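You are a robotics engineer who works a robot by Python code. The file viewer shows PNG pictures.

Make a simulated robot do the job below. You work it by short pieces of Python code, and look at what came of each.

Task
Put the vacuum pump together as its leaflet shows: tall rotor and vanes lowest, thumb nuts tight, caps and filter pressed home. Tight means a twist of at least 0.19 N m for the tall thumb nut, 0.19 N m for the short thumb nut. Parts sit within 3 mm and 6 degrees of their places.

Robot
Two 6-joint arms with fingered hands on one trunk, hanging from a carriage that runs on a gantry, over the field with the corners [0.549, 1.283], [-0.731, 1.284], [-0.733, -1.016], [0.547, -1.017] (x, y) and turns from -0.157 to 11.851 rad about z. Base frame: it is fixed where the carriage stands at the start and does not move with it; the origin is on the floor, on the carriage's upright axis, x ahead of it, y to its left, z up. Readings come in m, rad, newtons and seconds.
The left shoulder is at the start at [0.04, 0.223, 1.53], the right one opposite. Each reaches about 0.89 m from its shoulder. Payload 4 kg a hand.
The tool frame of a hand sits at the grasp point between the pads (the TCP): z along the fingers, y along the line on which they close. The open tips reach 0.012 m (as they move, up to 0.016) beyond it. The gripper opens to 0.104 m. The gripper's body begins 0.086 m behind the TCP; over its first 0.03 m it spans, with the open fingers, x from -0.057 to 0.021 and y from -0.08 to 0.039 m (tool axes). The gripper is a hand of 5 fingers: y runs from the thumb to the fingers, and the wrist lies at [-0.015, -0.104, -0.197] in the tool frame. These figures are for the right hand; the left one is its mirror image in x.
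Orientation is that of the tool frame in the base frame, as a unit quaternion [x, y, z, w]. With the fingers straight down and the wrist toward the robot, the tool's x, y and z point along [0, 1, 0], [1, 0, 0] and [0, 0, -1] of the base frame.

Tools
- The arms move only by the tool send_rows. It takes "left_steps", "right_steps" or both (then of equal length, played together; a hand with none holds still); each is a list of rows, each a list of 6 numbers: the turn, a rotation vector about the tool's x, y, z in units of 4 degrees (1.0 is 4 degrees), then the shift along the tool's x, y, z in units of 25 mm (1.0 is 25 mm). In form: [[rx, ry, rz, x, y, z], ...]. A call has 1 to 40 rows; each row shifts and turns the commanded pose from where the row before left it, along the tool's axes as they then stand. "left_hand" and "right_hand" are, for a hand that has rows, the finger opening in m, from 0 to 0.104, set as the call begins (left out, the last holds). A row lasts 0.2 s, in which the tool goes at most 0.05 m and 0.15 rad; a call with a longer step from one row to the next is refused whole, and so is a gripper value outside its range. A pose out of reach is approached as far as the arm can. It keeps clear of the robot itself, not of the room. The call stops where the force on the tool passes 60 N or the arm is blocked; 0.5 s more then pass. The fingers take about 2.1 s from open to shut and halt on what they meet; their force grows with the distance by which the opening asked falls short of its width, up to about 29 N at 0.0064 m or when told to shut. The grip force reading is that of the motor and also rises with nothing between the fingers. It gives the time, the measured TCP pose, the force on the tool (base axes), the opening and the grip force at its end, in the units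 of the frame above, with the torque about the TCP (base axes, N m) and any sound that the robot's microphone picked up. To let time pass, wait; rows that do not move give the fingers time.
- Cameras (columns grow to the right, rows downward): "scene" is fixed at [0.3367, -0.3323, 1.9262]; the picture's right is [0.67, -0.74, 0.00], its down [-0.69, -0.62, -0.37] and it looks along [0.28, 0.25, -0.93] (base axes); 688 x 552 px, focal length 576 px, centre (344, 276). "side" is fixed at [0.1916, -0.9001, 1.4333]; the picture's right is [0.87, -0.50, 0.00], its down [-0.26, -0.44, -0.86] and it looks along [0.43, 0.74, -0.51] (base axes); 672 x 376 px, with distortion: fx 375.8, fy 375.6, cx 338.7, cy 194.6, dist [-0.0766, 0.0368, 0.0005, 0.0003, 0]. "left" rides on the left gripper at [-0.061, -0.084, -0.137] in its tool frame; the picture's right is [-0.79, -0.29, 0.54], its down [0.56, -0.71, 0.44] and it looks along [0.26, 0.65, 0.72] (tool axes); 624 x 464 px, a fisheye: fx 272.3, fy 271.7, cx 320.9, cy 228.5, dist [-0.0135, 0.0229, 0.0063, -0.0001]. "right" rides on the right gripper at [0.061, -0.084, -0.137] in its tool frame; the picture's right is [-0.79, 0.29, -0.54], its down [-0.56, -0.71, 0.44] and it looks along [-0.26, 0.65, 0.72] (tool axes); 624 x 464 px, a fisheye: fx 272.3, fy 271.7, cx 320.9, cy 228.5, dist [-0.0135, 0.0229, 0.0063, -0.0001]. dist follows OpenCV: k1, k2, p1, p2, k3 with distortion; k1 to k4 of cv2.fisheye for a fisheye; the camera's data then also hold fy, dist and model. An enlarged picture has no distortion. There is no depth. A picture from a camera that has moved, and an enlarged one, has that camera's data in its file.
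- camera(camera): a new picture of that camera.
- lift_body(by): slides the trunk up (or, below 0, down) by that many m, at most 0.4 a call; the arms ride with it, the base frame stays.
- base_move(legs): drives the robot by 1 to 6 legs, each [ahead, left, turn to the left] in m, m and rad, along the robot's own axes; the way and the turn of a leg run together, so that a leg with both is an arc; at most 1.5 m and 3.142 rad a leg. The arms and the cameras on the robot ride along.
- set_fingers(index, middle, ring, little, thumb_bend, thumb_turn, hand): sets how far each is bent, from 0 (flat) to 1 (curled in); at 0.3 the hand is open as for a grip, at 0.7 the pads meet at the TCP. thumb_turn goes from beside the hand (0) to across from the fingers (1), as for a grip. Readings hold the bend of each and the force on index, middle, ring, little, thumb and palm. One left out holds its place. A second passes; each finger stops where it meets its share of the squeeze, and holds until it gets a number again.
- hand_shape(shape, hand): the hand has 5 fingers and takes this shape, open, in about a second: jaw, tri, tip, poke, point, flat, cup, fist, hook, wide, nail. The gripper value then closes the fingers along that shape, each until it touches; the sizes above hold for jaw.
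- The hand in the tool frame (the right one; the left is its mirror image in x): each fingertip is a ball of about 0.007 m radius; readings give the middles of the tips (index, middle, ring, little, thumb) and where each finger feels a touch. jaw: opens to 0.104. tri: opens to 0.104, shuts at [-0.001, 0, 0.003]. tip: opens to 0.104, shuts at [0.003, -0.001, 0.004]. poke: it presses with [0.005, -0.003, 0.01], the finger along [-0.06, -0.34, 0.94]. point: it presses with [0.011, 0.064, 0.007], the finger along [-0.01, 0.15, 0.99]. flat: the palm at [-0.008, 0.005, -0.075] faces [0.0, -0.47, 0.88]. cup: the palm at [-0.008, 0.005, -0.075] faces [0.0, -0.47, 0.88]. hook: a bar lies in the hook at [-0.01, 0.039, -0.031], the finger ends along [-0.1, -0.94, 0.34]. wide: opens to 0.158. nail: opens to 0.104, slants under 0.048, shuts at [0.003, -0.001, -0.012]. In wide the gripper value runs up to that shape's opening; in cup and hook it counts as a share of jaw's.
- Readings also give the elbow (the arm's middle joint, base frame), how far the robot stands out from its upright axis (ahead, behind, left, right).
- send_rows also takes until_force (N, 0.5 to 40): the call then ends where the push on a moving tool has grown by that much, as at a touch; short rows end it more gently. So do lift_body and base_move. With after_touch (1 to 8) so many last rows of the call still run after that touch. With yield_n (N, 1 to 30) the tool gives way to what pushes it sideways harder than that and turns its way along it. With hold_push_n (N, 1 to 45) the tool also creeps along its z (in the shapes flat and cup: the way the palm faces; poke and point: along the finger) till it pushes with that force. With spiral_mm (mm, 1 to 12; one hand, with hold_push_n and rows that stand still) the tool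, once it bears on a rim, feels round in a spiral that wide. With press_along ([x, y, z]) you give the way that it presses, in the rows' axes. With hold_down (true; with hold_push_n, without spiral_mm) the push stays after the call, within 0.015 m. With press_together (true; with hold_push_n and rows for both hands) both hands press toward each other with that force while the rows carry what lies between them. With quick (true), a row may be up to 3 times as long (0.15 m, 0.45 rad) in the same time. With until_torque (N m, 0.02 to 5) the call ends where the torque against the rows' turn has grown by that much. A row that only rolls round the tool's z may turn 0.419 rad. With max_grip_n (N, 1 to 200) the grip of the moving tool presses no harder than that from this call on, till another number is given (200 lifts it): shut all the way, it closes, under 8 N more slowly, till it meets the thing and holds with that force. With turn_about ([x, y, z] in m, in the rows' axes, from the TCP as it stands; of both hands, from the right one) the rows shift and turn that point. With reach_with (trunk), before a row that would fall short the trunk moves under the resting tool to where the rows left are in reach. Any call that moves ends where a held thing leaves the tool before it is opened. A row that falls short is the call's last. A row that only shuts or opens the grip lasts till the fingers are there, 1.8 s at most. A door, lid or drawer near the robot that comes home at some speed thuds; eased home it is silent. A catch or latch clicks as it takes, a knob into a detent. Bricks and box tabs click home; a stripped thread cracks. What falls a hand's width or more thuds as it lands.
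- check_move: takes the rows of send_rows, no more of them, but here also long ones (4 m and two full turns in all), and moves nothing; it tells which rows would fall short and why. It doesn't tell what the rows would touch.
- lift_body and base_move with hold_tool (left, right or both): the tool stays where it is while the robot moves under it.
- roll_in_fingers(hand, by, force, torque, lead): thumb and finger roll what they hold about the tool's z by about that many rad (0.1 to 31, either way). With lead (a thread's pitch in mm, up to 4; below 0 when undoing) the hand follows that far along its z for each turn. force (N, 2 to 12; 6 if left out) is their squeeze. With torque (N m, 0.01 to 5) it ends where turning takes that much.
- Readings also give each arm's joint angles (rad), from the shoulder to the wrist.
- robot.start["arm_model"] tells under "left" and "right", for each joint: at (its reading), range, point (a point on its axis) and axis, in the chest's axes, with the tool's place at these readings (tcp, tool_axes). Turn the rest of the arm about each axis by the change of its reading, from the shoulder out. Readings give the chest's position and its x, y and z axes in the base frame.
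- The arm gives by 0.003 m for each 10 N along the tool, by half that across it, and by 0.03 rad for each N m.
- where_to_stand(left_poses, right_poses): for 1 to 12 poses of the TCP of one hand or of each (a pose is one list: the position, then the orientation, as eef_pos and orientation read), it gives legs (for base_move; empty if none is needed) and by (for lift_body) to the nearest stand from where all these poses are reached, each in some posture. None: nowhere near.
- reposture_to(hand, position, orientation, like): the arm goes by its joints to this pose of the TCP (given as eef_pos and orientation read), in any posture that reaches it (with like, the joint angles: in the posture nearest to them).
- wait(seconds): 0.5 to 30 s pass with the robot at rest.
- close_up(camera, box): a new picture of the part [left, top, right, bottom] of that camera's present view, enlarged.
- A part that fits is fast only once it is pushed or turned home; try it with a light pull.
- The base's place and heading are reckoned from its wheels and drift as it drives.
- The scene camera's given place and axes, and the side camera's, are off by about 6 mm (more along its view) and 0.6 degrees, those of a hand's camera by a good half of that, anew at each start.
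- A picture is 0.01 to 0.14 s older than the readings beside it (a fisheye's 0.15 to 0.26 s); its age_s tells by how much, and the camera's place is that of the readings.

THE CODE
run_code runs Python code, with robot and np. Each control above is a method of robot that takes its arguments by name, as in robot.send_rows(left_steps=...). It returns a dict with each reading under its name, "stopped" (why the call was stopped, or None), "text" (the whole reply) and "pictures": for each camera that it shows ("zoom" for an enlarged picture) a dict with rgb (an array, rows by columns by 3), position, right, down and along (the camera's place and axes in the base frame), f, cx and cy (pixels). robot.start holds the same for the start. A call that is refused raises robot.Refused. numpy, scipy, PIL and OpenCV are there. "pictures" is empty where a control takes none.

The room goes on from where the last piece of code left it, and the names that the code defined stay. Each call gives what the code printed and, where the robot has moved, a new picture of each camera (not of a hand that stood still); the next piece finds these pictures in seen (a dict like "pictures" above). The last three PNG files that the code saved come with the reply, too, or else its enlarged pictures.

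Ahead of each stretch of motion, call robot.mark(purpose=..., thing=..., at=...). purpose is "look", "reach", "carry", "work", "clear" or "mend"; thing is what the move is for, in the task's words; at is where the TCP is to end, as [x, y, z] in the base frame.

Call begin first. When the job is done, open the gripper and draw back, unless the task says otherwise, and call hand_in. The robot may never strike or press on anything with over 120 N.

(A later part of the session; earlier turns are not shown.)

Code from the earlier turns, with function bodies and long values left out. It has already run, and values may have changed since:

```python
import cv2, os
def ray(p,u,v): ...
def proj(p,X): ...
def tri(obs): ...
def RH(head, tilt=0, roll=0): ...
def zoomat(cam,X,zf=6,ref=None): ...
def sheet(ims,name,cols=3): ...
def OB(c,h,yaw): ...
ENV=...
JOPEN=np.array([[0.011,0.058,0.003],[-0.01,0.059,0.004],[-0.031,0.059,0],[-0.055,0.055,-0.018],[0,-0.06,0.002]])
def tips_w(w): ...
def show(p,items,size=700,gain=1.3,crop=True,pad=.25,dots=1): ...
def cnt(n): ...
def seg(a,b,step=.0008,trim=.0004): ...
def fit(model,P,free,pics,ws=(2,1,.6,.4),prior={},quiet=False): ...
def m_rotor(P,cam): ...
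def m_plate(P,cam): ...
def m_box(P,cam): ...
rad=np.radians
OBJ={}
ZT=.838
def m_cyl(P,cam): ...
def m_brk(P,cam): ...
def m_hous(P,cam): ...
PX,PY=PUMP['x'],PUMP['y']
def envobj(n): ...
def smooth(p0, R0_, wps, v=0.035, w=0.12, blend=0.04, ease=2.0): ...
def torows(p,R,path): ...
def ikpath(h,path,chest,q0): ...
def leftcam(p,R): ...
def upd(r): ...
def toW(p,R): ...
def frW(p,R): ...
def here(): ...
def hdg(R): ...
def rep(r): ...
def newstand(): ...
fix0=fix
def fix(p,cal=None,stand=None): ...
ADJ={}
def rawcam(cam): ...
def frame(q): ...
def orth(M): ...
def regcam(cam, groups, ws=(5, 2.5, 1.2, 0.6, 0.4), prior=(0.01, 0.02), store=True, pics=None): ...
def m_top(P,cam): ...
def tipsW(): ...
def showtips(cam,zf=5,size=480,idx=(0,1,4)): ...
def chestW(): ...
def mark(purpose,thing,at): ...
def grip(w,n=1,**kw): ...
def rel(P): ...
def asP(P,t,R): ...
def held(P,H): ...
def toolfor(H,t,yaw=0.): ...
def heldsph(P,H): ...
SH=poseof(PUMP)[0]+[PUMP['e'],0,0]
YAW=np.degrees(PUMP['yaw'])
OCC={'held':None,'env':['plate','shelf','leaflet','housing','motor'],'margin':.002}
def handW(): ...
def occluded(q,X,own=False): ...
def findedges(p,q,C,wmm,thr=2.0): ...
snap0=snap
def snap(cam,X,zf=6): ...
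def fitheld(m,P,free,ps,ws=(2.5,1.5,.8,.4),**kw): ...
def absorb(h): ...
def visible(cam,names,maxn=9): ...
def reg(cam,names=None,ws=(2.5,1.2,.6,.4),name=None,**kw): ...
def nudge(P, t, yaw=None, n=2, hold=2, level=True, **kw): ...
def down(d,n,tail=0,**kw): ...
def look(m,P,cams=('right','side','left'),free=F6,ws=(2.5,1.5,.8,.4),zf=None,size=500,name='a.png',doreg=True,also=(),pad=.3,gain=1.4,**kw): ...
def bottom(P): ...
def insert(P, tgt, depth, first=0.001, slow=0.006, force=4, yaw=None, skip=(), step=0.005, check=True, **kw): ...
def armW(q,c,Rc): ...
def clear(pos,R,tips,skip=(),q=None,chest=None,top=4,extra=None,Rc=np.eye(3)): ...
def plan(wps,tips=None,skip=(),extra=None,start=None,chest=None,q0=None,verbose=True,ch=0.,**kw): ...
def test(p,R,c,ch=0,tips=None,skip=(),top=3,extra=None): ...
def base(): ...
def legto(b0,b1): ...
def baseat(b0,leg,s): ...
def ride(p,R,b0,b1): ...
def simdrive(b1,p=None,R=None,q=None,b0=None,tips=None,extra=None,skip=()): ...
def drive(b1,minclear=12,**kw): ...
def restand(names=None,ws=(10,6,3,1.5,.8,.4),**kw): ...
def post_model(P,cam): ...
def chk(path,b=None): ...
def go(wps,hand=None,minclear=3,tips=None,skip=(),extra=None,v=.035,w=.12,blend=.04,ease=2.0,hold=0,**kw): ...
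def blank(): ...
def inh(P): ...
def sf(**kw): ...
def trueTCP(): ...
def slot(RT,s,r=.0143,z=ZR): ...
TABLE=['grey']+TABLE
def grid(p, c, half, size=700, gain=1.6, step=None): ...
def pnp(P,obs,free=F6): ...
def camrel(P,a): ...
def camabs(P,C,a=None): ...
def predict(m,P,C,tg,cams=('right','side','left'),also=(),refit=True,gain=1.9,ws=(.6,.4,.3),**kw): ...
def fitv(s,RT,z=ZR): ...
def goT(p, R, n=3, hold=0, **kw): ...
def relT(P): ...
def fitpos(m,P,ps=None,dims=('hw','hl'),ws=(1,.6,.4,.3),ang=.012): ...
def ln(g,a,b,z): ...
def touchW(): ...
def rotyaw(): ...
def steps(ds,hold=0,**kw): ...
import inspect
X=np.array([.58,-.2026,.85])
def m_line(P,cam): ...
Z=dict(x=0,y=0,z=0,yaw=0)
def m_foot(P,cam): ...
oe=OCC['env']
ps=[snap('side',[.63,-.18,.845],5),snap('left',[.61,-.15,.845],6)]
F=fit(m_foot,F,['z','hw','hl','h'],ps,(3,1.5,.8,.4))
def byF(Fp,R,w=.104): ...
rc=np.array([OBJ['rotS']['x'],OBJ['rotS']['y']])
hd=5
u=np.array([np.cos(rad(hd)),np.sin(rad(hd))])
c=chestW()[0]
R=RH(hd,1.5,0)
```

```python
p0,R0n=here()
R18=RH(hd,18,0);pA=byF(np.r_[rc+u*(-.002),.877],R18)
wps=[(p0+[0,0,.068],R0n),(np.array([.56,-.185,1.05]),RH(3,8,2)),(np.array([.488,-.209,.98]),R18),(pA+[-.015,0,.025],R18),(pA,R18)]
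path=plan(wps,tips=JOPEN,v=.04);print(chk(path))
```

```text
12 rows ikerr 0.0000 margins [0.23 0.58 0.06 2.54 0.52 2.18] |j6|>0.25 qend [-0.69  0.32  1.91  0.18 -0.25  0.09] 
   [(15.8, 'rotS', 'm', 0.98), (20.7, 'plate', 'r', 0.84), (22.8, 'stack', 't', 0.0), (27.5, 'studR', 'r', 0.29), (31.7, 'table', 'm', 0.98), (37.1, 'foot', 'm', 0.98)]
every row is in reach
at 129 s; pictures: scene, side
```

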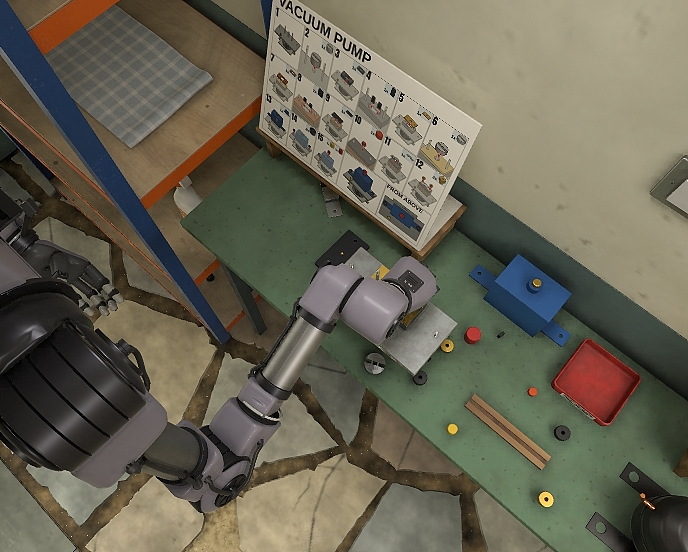

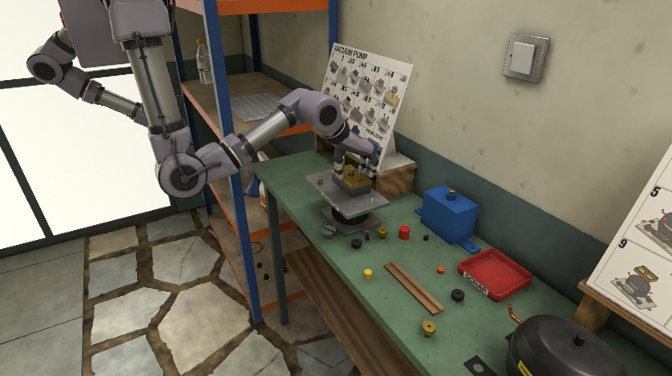

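```python
mark('clear','brass plate',p0+[0,0,.06])
r=steps([[0,0,-.5],[0,0,-.5]],right_hand=.104)
OCC['held']=None
if 'grey' in TABLE: TABLE.remove('grey')
mark('reach','short rotor',[.5388,-.2056,.84])
wps=[(p0+[0,0,.068],R0n),(np.array([.565,-.183,1.04]),RH(3,7,2)),(np.array([.494,-.209,.97]),R18),(pA+[-.013,0,.025],R18),(pA,R18)]
r=go(wps,tips=JOPEN,v=.04,hold=2)
reg('right',name='b.png');reg('left')
pt,Rt=trueTCP();print(pt-pA,hdg(Rt))
ps=[snap('right',[.5674,-.2026,.85],4),snap('side',[.5674,-.2026,.85],6),snap('left',[.5674,-.2026,.85],10)]
Pr=fit(m_rotor,OBJ['rotS'],['x','y','yaw'],ps,(1.5,.8,.4))
sheet([show(p,[(m_rotor,Pr)],500,pad=.8,gain=1.5) for p in ps],'a.png')
print(r['right_fingertips'])
```

```text
t 131.0 stop:None W [ 0.6611 -0.1616  0.9787] [1.29 0.86 4.53] F [-1.3, -0.7, 0.7] M [0.01, 0.03, 0.01] w 0.1007 ff [0.1, 0.0, 0.0, 0.0, 0.1, 0.0]
  > right joints allow a turn about the tool's z of: [1.222, -1.745]
  tip [ 0.7174 -0.149   0.9758] None
12 rows ikerr 0.0000 margins [0.28 0.58 0.08 2.59 0.52 2.37] |j6|>0.25 qend [-0.69  0.31  1.92  0.18 -0.25  0.09] 
   [(15.8, 'rotS', 'm', 0.98), (17.9, 'plate', 'r', 0.82), (20.5, 'studR', 'r', 0.33), (22.4, 'stack', 't', 0.0), (31.7, 'table', 'm', 0.98), (37.1, 'foot', 'm', 0.98)]
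t 133.9 stop:None W [ 0.509  -0.2102  0.8595] [ 5.32 18.15 -0.26] F [-0.3, -0.4, 0.1] M [-0.02, -0.02, -0.01] w 0.1007 ff [0.0, 0.0, 0.0, 0.1, 0.0, 0.1]
  > right joints allow a turn about the tool's z of: [0.0, -2.967]
  miss mm [ 0.07 -1.95 -2.75] deg [-0.23 -0.17  0.24]
['pump', 'black', 'rotS', 'bracket', 'yellow']
right reg [-1.    0.34  0.79] [-0.16 -0.04 -0.03] [(164, 0.63), (316, 0.83), (295, 0.98), (392, 0.68), (71, 0.9)]
['pump', 'black', 'rotS', 'housing', 'yellow', 'blackN1', 'blackN2', 'orange']
left reg [0.3  0.76 0.18] [-0.09  0.06 -0.16] [(175, 0.65), (318, 0.97), (312, 0.96), (316, 0.78), (127, 0.85), (64, 0.92), (121, 0.75), (77, 0.66)]
[-0.0005 -0.0009 -0.0038] [ 5.3479 18.1793 -0.4326]
{'x': 567.36, 'y': -202.6, 'yaw': 21.36} [('right', 279, 0.93), ('side', 205, 0.84), ('left', 314, 0.97)]
[[0.011, 0.0565, 0.0046], [-0.0106, 0.0589, 0.0041], [-0.0313, 0.0589, -0.0003], [-0.0536, 0.0517, -0.0176], [-0.0001, -0.06, 0.0021]]
at 134 s; pictures: scene, right, side, b.png, a.png
```

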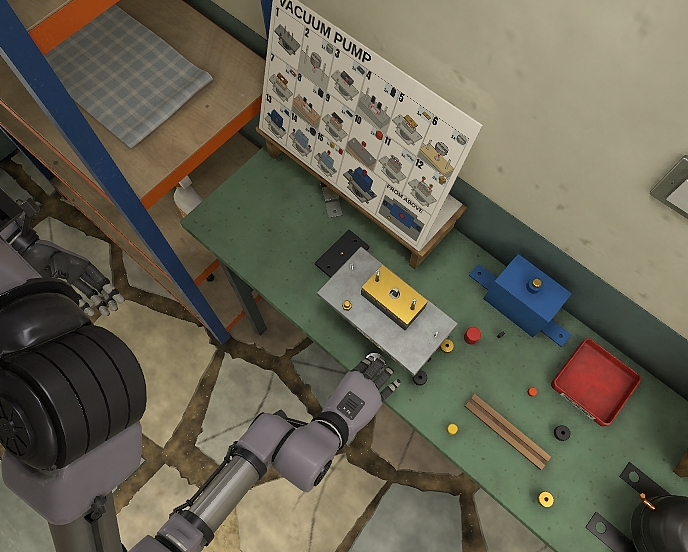

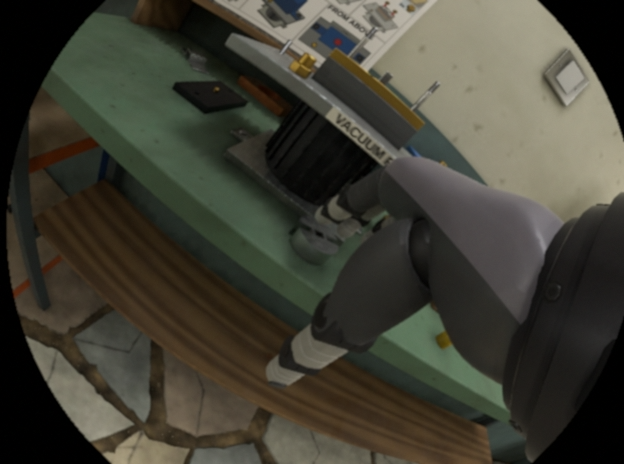

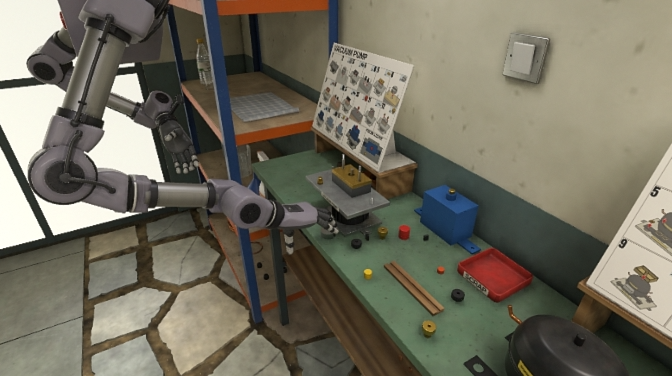

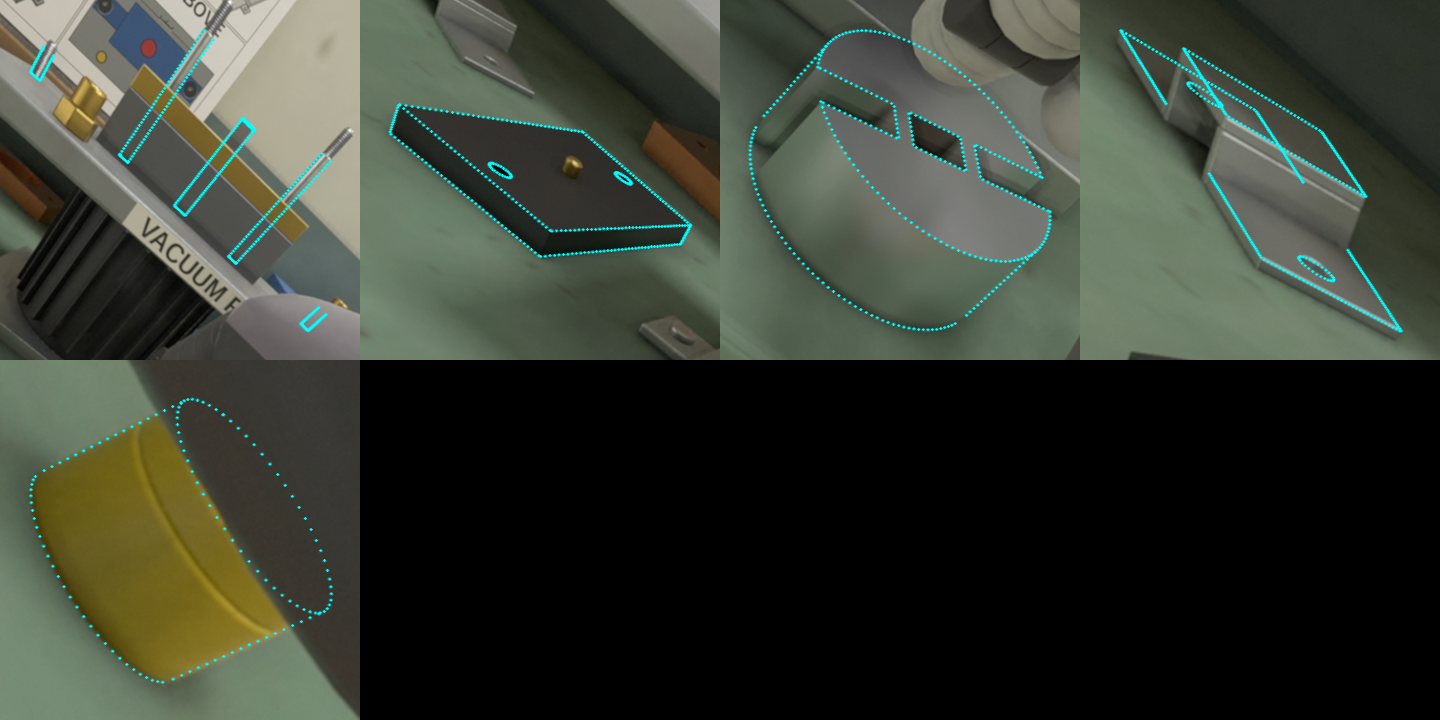

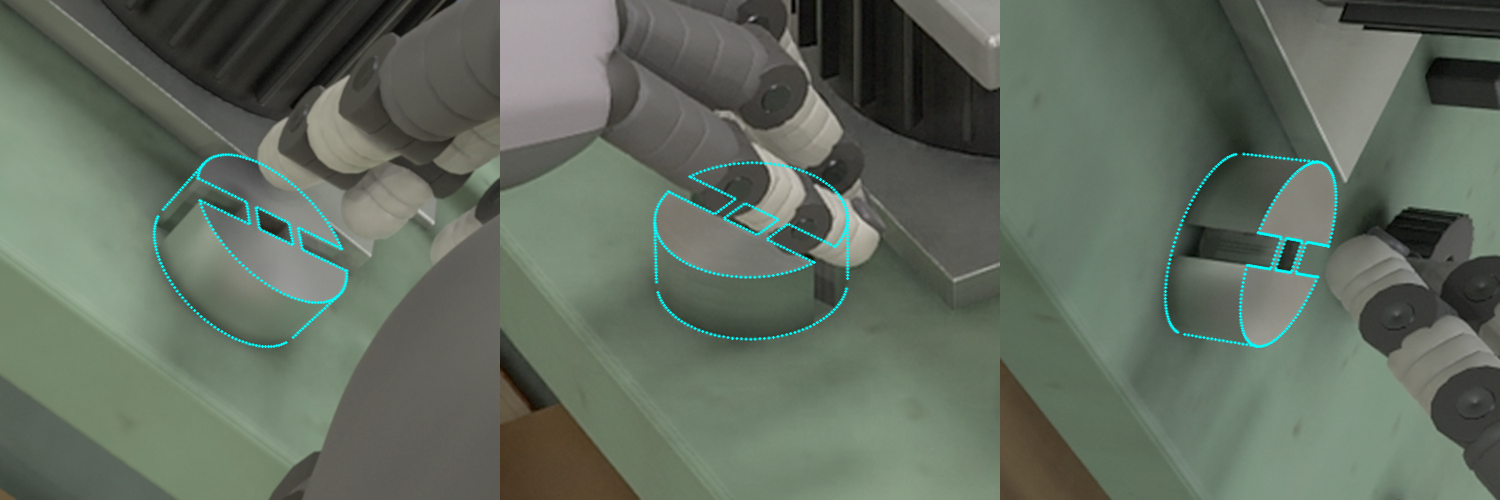

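```python
def corr(p,R):
    pt,Rt=trueTCP();p0,R0_=here();return p0+(np.array(p)-pt),R@Rt.T@R0_
def rowsT(pts,hold=0,**kw):
    # explicit rows through true poses (camera-corrected)
    path=[corr(p,R) for p,R in pts];r=upd(robot.send_rows(right_steps=torows(*here(),path)+[[0.]*6]*hold,**kw));rep(r);return r
R14=RH(hd,14,0)
pts=[(byF(np.r_[rc+u*s,z],R),R) for s,z,R in((.012,.871,R18),(.025,.866,R18),(.030,.860,RH(hd,16,0)),(.0295,.8535,R14))]
for p,R in pts: print(test(p,R,chestW()[0],0,np.array(r['right_fingertips']))[0])
r=rowsT(pts,hold=2,until_force=3)
print(touchW());reg('right');pt,Rt=trueTCP();T=np.array(r['right_fingertips'])@Rt.T+pt;print(T)
ps=[snap('right',[.5674,-.2026,.85],4),snap('side',[.5674,-.2026,.88],4),snap('left',[.5674,-.2026,.88],6)]
sheet([show(p,[(m_rotor,Pr)],500,crop=False,gain=1.5) for p in ps],'a.png')
```

```text
[(8.4, 'rotS', 'i'), (12.4, 'plate', 'm'), (23.4, 'foot', 'm')]
[(4.9, 'rotS', 'i'), (8.8, 'plate', 'm'), (13.4, 'foot', 'm')]
[(4.2, 'rotS', 'i'), (6.2, 'foot', 'i'), (8.1, 'plate', 'l')]
[(0.4, 'foot', 'm'), (1.3, 'rotS', 'i'), (6.9, 'table', 'i')]
t 136.1 stop:None W [ 0.5412 -0.204   0.8457] [ 4.91 14.06  0.14] F [0.4, -0.3, 0.3] M [0.01, 0.07, 0.01] w 0.1007 ff [0.0, 0.0, 0.0, 0.1, 0.0, 0.0]
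  > right joints allow a turn about the tool's z of: [2.967, -2.793]
[array([ 0.5673, -0.1939,  0.8484]), array([ 0.568 , -0.2112,  0.8481]), array([ 0.569 , -0.2286,  0.8512]), None, array([ 0.5101, -0.2062,  0.835 ])]
['pump', 'black', 'rotS', 'bracket']
right reg [-1.35  2.7  -0.95] [-0.23 -0.19 -0.46] [(165, 0.62), (284, 0.45), (272, 0.97), (295, 0.74)]
[[ 0.5953 -0.1877  0.8544]
 [ 0.5992 -0.2091  0.8555]
 [ 0.5998 -0.2298  0.8598]
 [ 0.5903 -0.2529  0.8748]
 [ 0.483  -0.2077  0.8282]]
at 136 s; pictures: scene, right, side, a.png
```

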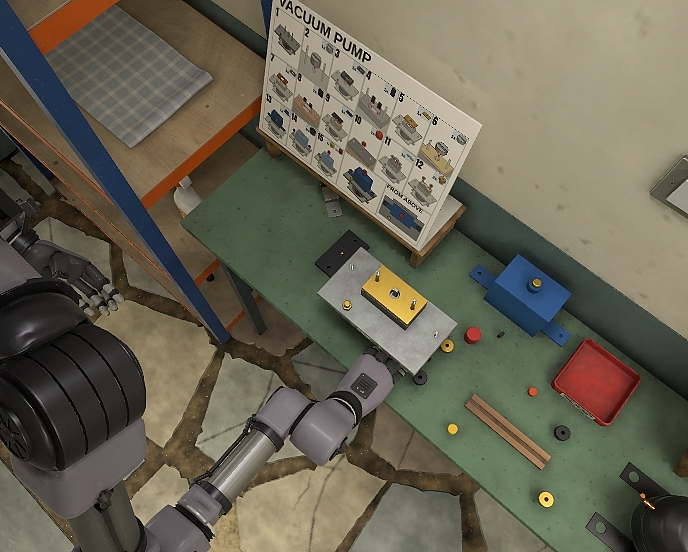

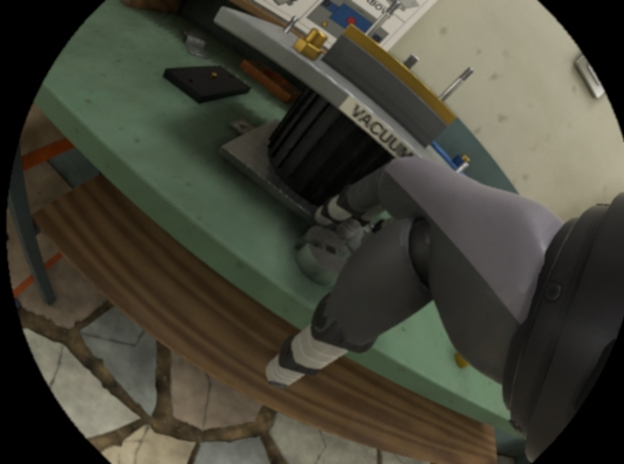

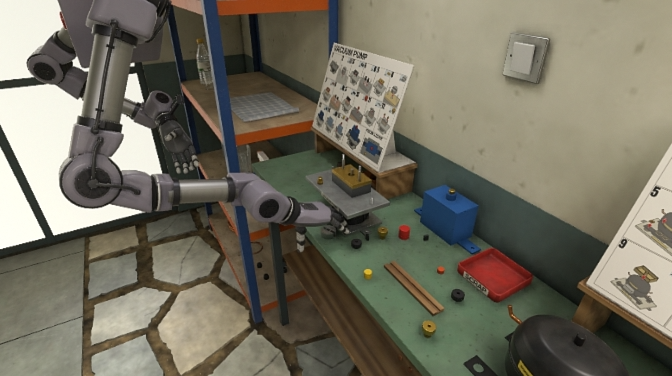

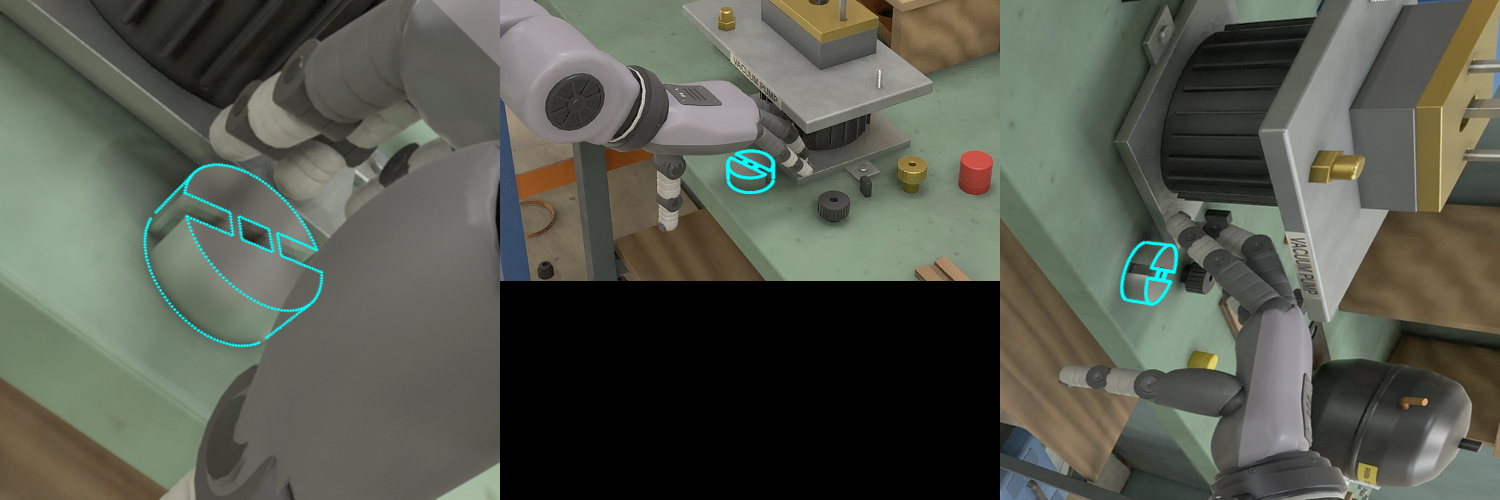

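```python
pt,Rt=trueTCP();print(pt)
pe=np.r_[rc+u*(-.030),0];pts=[]
for k in range(1,7):
    tl=14-12.5*min(k/5.5,1);yf=max(.058-.005*(k+1.25),.030);zf=[.854,.851,.8495,.8492,.8492,.8492][k-1]
    a=min(k/3,1);p=pt*(1-a)+pe*a;p[2]=zf-(yf*np.sin(rad(tl))-.004*np.cos(rad(tl)));pts.append((p,RH(hd,tl,0)))
    print(p,test(p,RH(hd,tl,0),chestW()[0],0,tips_w(2*(yf-.007)),skip=('rotS',))[0])
if 'rotS' in TABLE: TABLE.remove('rotS')
r=rowsT(pts,hold=2,right_hand=.046)
print(r['right_fingertips'],r.get('right_touch'))
reg('right');reg('left');pt,Rt=trueTCP();T=np.array(r['right_fingertips'])@Rt.T+pt;print(pt,T)
X=[.545,-.205,.85];ps=[snap('right',X,3),snap('side',X,6),snap('left',X,8)]
sheet([show(p,[(m_rotor,Pr)],500,crop=False,gain=1.5) for p in ps],'a.png')
```

```text
[ 0.5405 -0.2031  0.8449]
[ 0.5395 -0.2038  0.8484] [(7.2, 'foot', 'm'), (7.2, 'plate', 'l'), (9.0, 'table', 'm')]
[ 0.5385 -0.2045  0.8481] [(6.0, 'table', 'm'), (8.4, 'plate', 'l'), (11.0, 'foot', 'm')]
[ 0.5375 -0.2052  0.8489] [(4.5, 'table', 'm'), (8.3, 'plate', 'r'), (15.6, 'foot', 'm')]
[ 0.5375 -0.2052  0.8505] [(4.2, 'table', 'm'), (6.5, 'plate', 'm'), (18.8, 'foot', 'm')]
[ 0.5375 -0.2052  0.8518] [(4.2, 'plate', 'm'), (4.2, 'table', 'm'), (19.4, 'foot', 'm')]
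[ 0.5375 -0.2052  0.8524] [(3.1, 'plate', 'm'), (4.2, 'table', 'm'), (19.2, 'foot', 'm')]
t 138.1 stop:None W [ 0.5358 -0.2066  0.8526] [5.37 1.72 0.33] F [-6.3, -0.3, 0.7] M [-0.01, -0.44, -0.06] w 0.0434 ff [11.2, 15.3, 0.0, 0.0, 19.1, 0.0]
  > right joints allow a turn about the tool's z of: [2.618, -2.094]
[[0.0091, 0.0362, 0.0047], [-0.0099, 0.0336, 0.0037], [-0.0292, 0.0355, 0.0], [-0.0505, 0.0323, -0.0103], [0.0011, -0.0117, 0.0002]] [[0.0081, 0.033, 0.005], [-0.0078, 0.0293, 0.0037], None, None, [0.0011, -0.0071, -0.0003]]
['pump', 'black', 'bracket']
right reg [-2.7   3.44 -0.95] [ 0.03 -0.05 -0.49] [(208, 0.73), (317, 0.7), (230, 0.57)]
['pump', 'black', 'housing', 'brassN2', 'orange']
left reg [-1.8  -1.94 -0.38] [0.   0.07 0.04] [(153, 0.35), (318, 0.95), (304, 0.59), (45, 0.76), (91, 0.26)]
[ 0.533  -0.2043  0.8515] [[ 0.5684 -0.1921  0.848 ]
 [ 0.5674 -0.2113  0.8488]
 [ 0.5708 -0.2304  0.8524]
 [ 0.5692 -0.252   0.8625]
 [ 0.5213 -0.2042  0.851 ]]
at 138 s; pictures: scene, right, side, a.png
```

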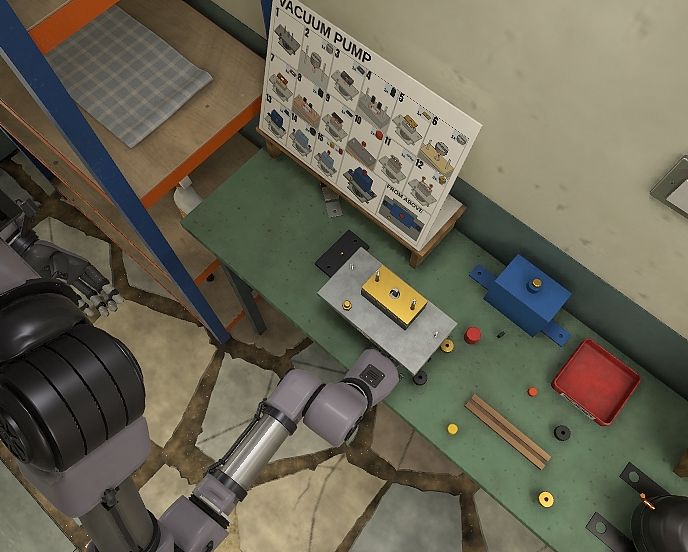

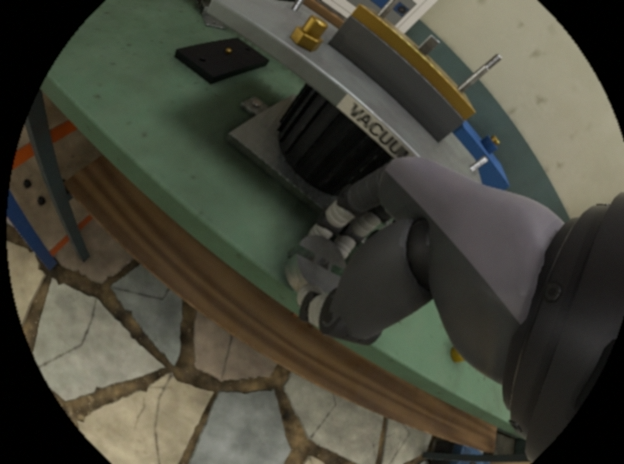

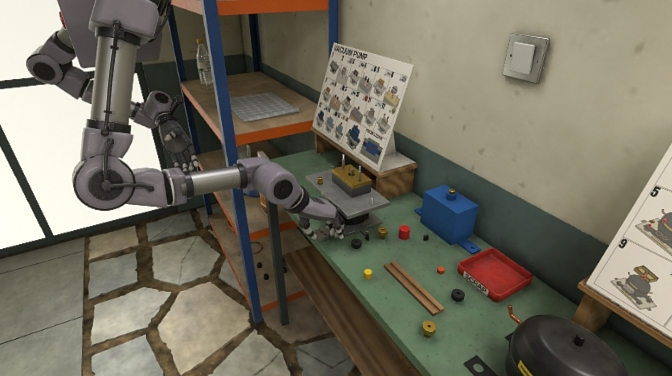

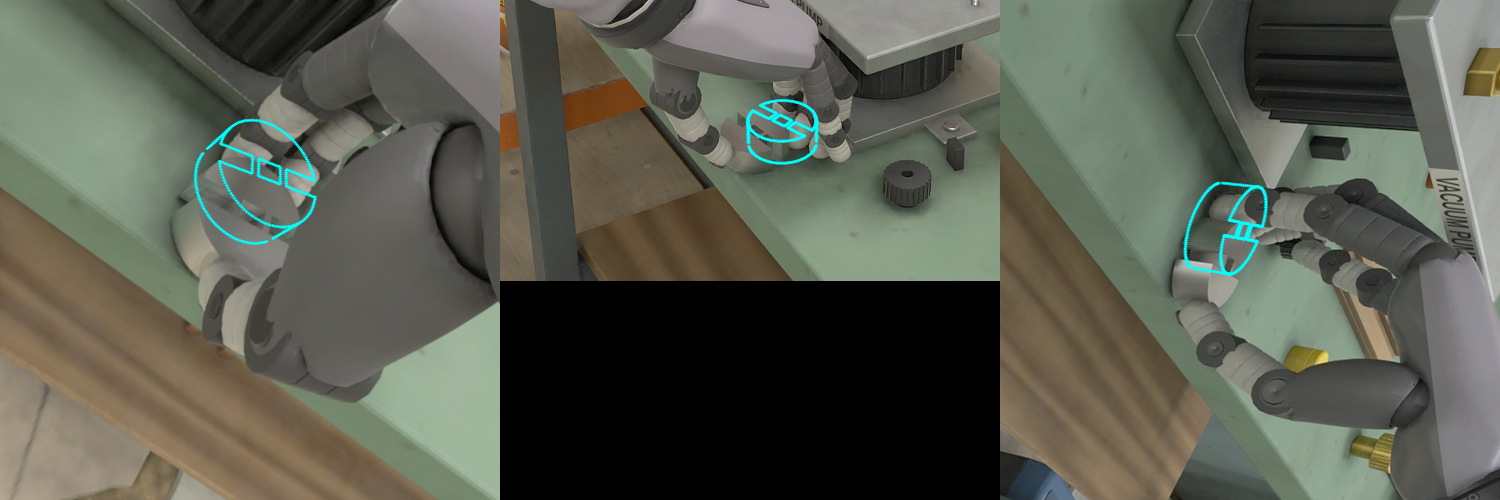

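```python
mark('carry','short rotor',[SH[0]-.012,SH[1],.985])
ENV.pop('rotS',None)
r=steps([[-6,0,1.5],[-16,0,6],[-30,0,20],[-40,0,45],[-44,0,70]],hold=2)
print(r['right_fingertips'],r.get('right_touch'),r['right_finger_force'])
p,R=here()
P=dict(OBJ['rotS']);cc=p+R@np.array([0,.0115,-.002]);P.update(x=cc[0],y=cc[1],z=cc[2],rx=0,ry=0)
ADJ.pop('left',None)
Ps=look(m_rotor,P,ws=(5,3,1.5,.8,.4),doreg='all');H=inh(Ps)
```

```text
t 139.3 stop:stopped in row 4 (right hand): the held thing left the tool; the commanded pose is now the measured one W [ 0.5157 -0.2052  0.8679] [5.37 1.33 0.75] F [0.7, -0.8, -0.2] M [-0.03, 0.0, -0.02] w 0.0447 ff [0.0, 0.0, 0.1, 0.1, 0.1, 0.0]
  > right joints allow a turn about the tool's z of: [2.443, -2.094]
  > heard: thud
  > stopped in row 4 (right hand): the held thing left the tool; the commanded pose is now the measured one
  tip [ 0.5447 -0.1947  0.8645] None
[[0.0076, 0.0298, 0.0042], [-0.0089, 0.0301, 0.004], [-0.0286, 0.0301, 0.0011], [-0.0498, 0.0307, -0.0124], [0.0001, -0.031, 0.0024]] None 0.0
['pump', 'black', 'bracket']
right reg [-3.92  1.48 -2.35] [-0.05 -0.47 -0.44] [(197, 0.61), (276, 0.7), (274, 0.61)]
['pump', 'black', 'housing', 'yellow', 'blackN1', 'blackN2', 'orange']
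left reg [-0.85 -0.24  1.02] [ 0.03  0.03 -0.11] [(172, 0.71), (318, 0.96), (320, 0.76), (127, 0.7), (80, 0.8), (67, 0.69), (72, 0.53)]
{'x': 525.78, 'y': -204.25, 'z': 870.21, 'yaw': 21.81, 'rx': 7.52, 'ry': -10.18} [('right', 45, 0.78), ('side', 38, 0.58), ('left', 32, 0.47)]
in hand [-0.  10.2 -2.1] [  2.9 -10.8  16.1]
at 142 s; pictures: scene, right, side, a.png
```

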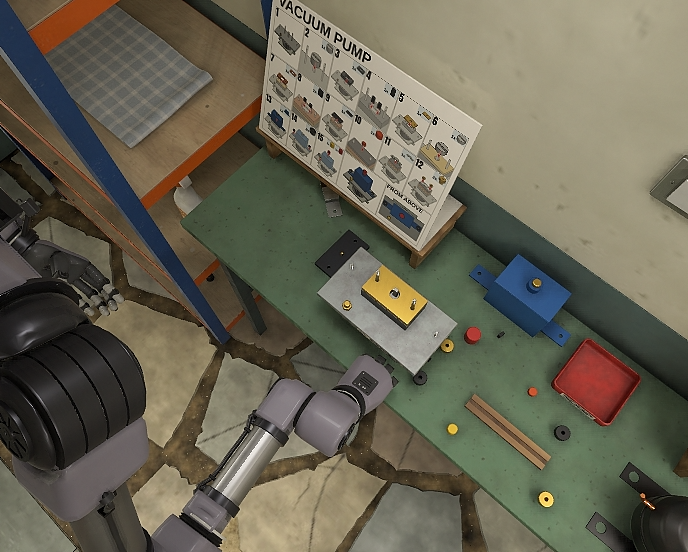

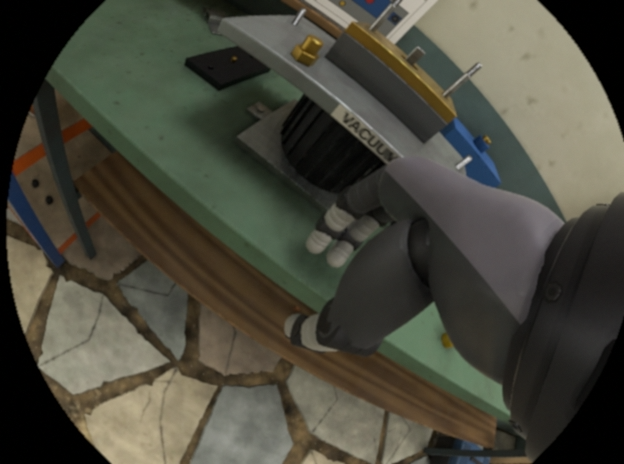

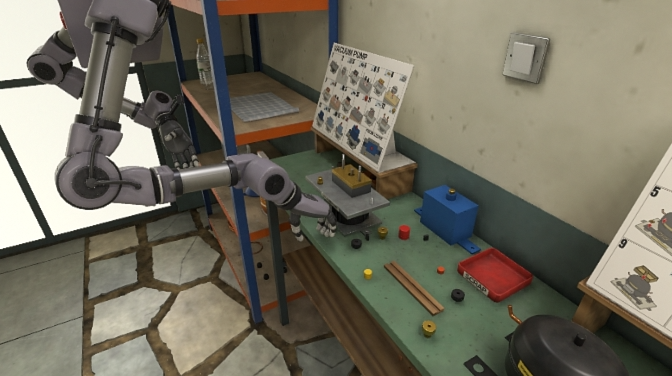

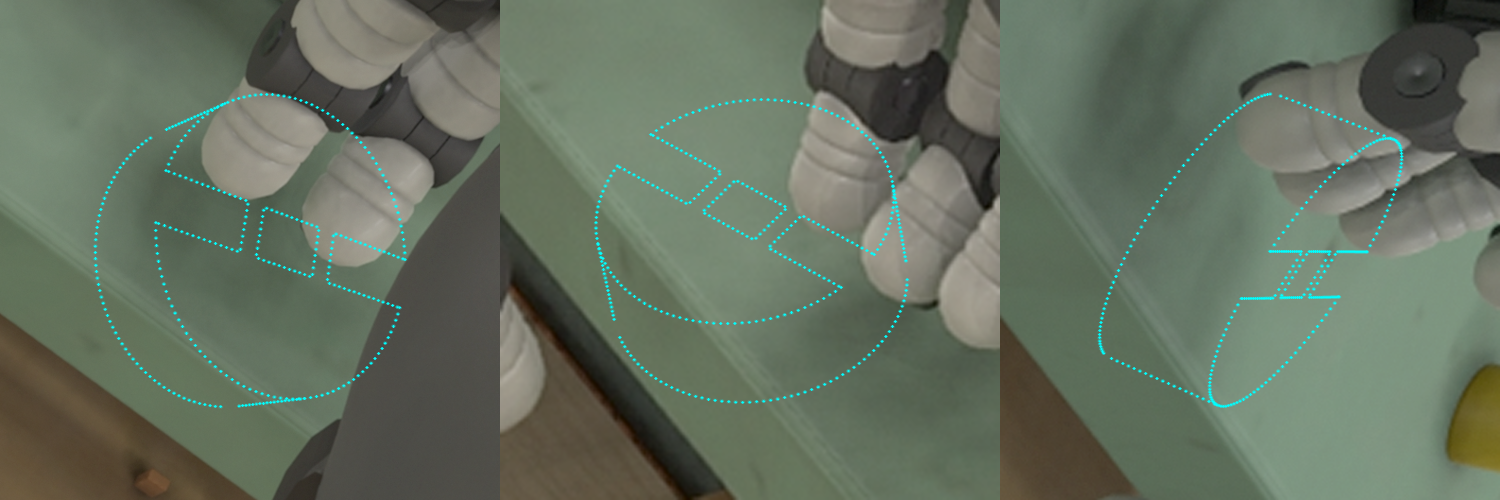

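```python
OCC['held']=None
ims=[]
for c in('scene','side','left','right'):
    p=robot.camera(camera=c)['pictures'][c];im=(255*(p['rgb']/255.)**(1/1.5)).astype(np.uint8);ims.append(cv2.resize(im,None,fx=1.5,fy=1.5,interpolation=cv2.INTER_CUBIC))
sheet(ims[:2],'a.png',1);sheet(ims[2:],'b.png',1)
```

```text
at 142 s; pictures: a.png, b.png
```

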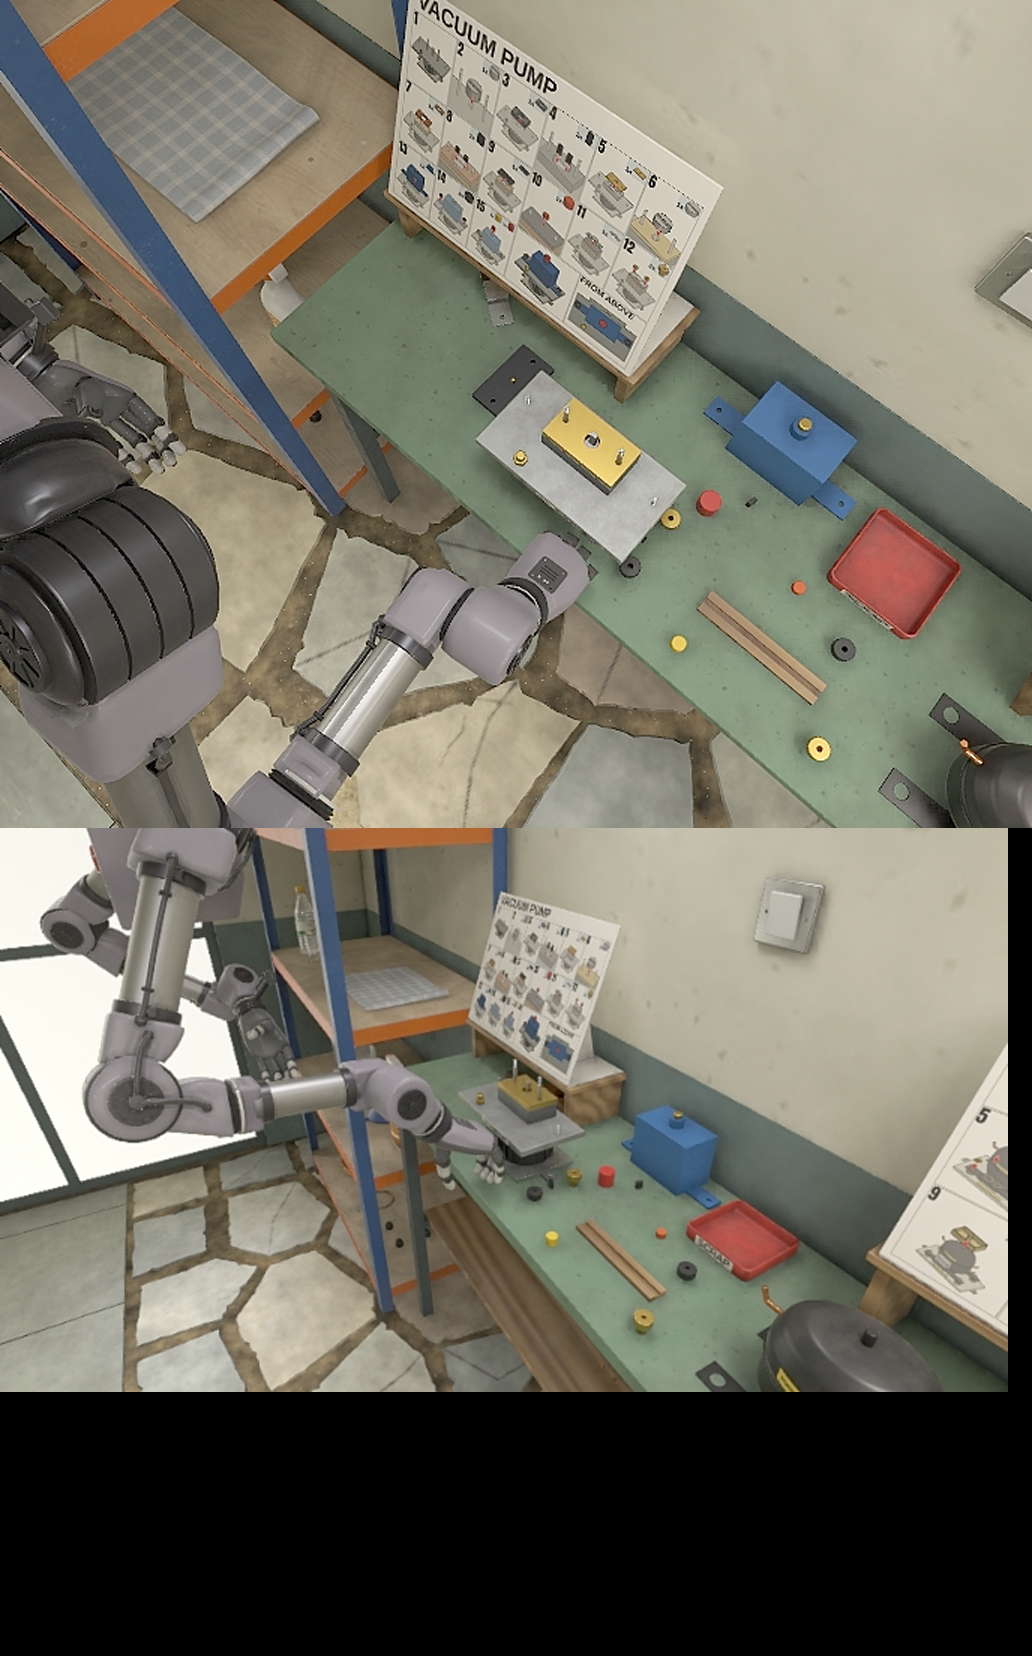

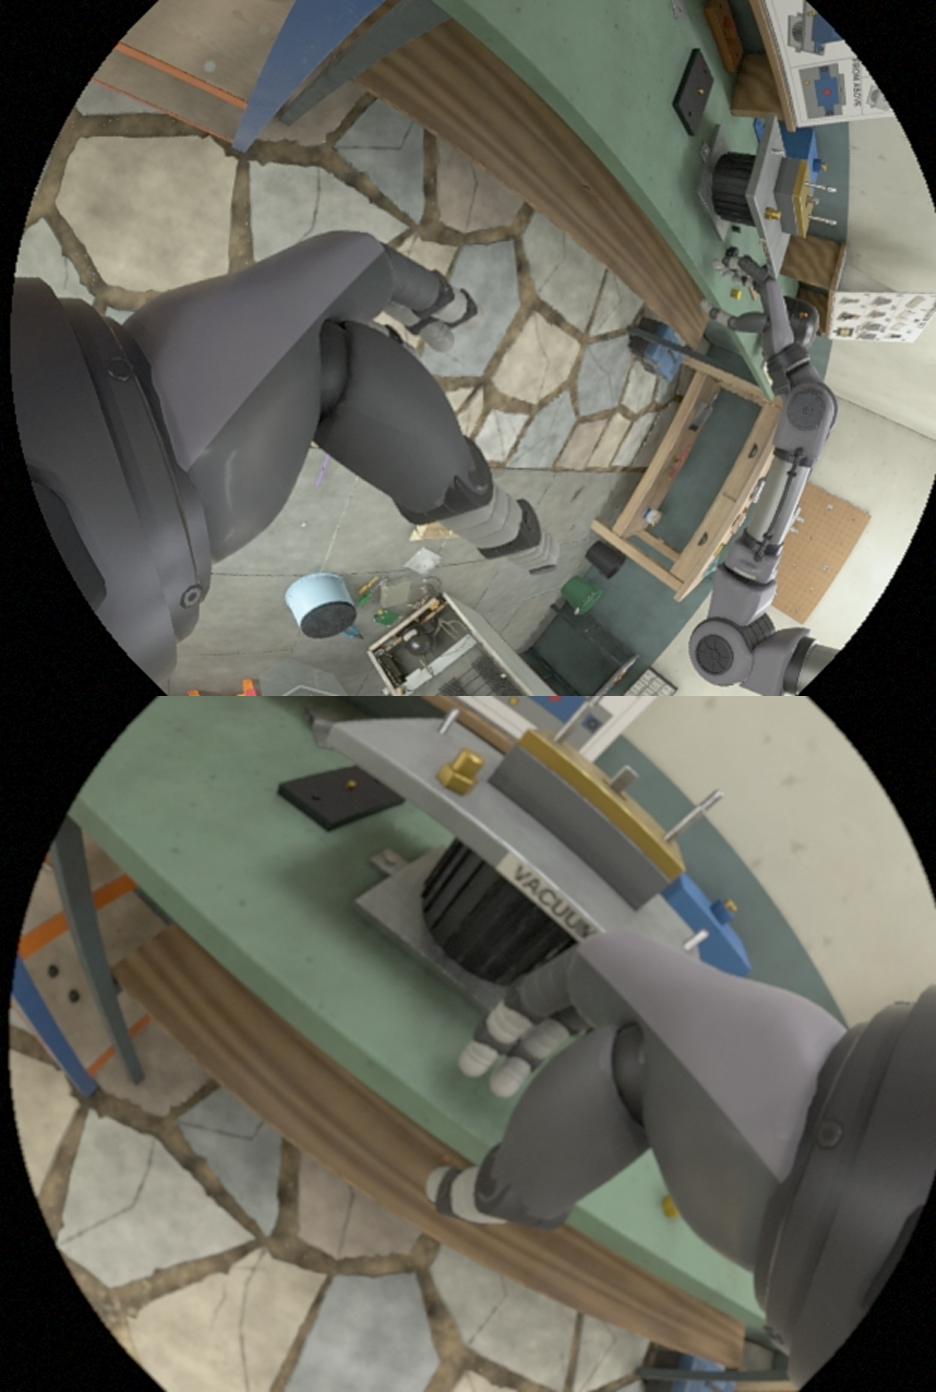

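```python
def zoom(cam,u,v,h):
    r=robot.close_up(camera=cam,box=[int(u-h),int(v-h),int(u+h),int(v+h)]);p=r['pictures']['zoom'];return p
a=zoom('left',390,125,30);b=zoom('right',298,309,30)
g=lambda p:(255*(p['rgb']/255.)**(1/1.6)).astype(np.uint8)
sheet([g(a),g(b)],'a.png',2)
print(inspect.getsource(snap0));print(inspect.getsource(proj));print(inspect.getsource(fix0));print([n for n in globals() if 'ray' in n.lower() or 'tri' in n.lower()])
```

```text
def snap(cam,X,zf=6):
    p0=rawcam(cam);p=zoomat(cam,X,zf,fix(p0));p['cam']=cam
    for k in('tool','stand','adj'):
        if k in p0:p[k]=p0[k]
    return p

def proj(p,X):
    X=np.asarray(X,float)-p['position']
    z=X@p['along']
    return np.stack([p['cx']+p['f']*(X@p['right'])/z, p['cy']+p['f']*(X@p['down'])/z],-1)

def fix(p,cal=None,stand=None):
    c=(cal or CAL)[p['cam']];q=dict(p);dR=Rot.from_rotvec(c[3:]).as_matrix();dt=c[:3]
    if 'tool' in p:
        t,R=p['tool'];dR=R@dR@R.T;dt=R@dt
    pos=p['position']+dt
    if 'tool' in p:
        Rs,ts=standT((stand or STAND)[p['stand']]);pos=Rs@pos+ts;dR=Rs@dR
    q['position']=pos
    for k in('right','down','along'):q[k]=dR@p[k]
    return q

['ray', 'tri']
at 142 s; pictures: a.png
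```

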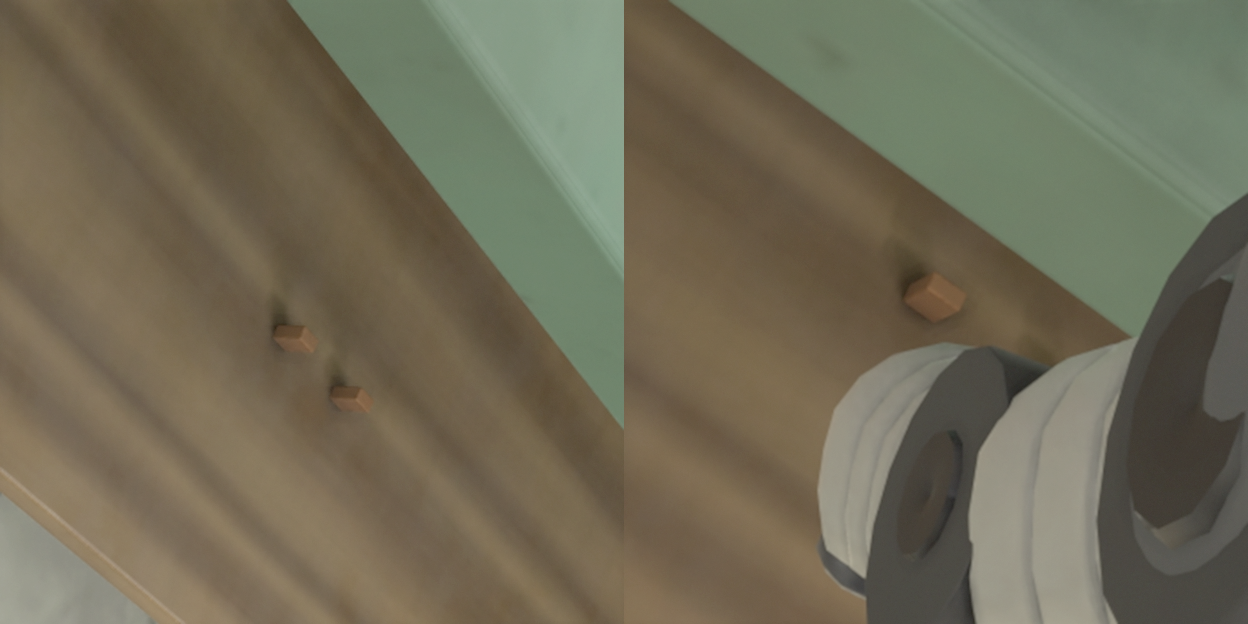

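```python
ims=[]
for c,zf in(('scene',3),('left',3),('right',3)):
    try:
        p=snap(c,[.49,-.2,0],zf);q=fix(p);im=g(p).copy();uv=proj(q,np.array([[.49,-.2,0]]))[0];cv2.circle(im,(int(uv[0]),int(uv[1])),6,(0,255,255),1);ims.append(im)
    except Exception as e: print(c,e)
sheet(ims,'a.png',3)
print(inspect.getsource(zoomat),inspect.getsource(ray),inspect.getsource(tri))
```

```text
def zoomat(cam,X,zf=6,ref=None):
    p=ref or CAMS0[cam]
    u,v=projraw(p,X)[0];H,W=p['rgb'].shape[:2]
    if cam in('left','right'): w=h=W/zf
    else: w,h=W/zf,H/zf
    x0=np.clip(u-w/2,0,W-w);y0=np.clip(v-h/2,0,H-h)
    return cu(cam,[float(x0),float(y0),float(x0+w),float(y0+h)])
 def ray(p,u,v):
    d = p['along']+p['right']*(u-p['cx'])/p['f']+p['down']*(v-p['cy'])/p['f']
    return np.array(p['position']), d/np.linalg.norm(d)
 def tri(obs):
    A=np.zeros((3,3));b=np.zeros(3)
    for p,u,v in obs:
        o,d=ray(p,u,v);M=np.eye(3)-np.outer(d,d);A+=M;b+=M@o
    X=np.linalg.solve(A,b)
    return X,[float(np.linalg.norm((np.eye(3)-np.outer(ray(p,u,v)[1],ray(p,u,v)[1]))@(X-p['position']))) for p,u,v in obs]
at 142 s; pictures: none, as the robot has not moved
```

```python
print(len(ims),[i.shape for i in ims])
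sheet(ims,'f1.png',3)
```

```text
3 [(552, 688, 3), (624, 624, 3), (624, 624, 3)]
at 142 s; pictures: none, as the robot has not moved
```

```python
sheet(ims,'a.png',2)
```

```text
at 142 s; pictures: a.png
```

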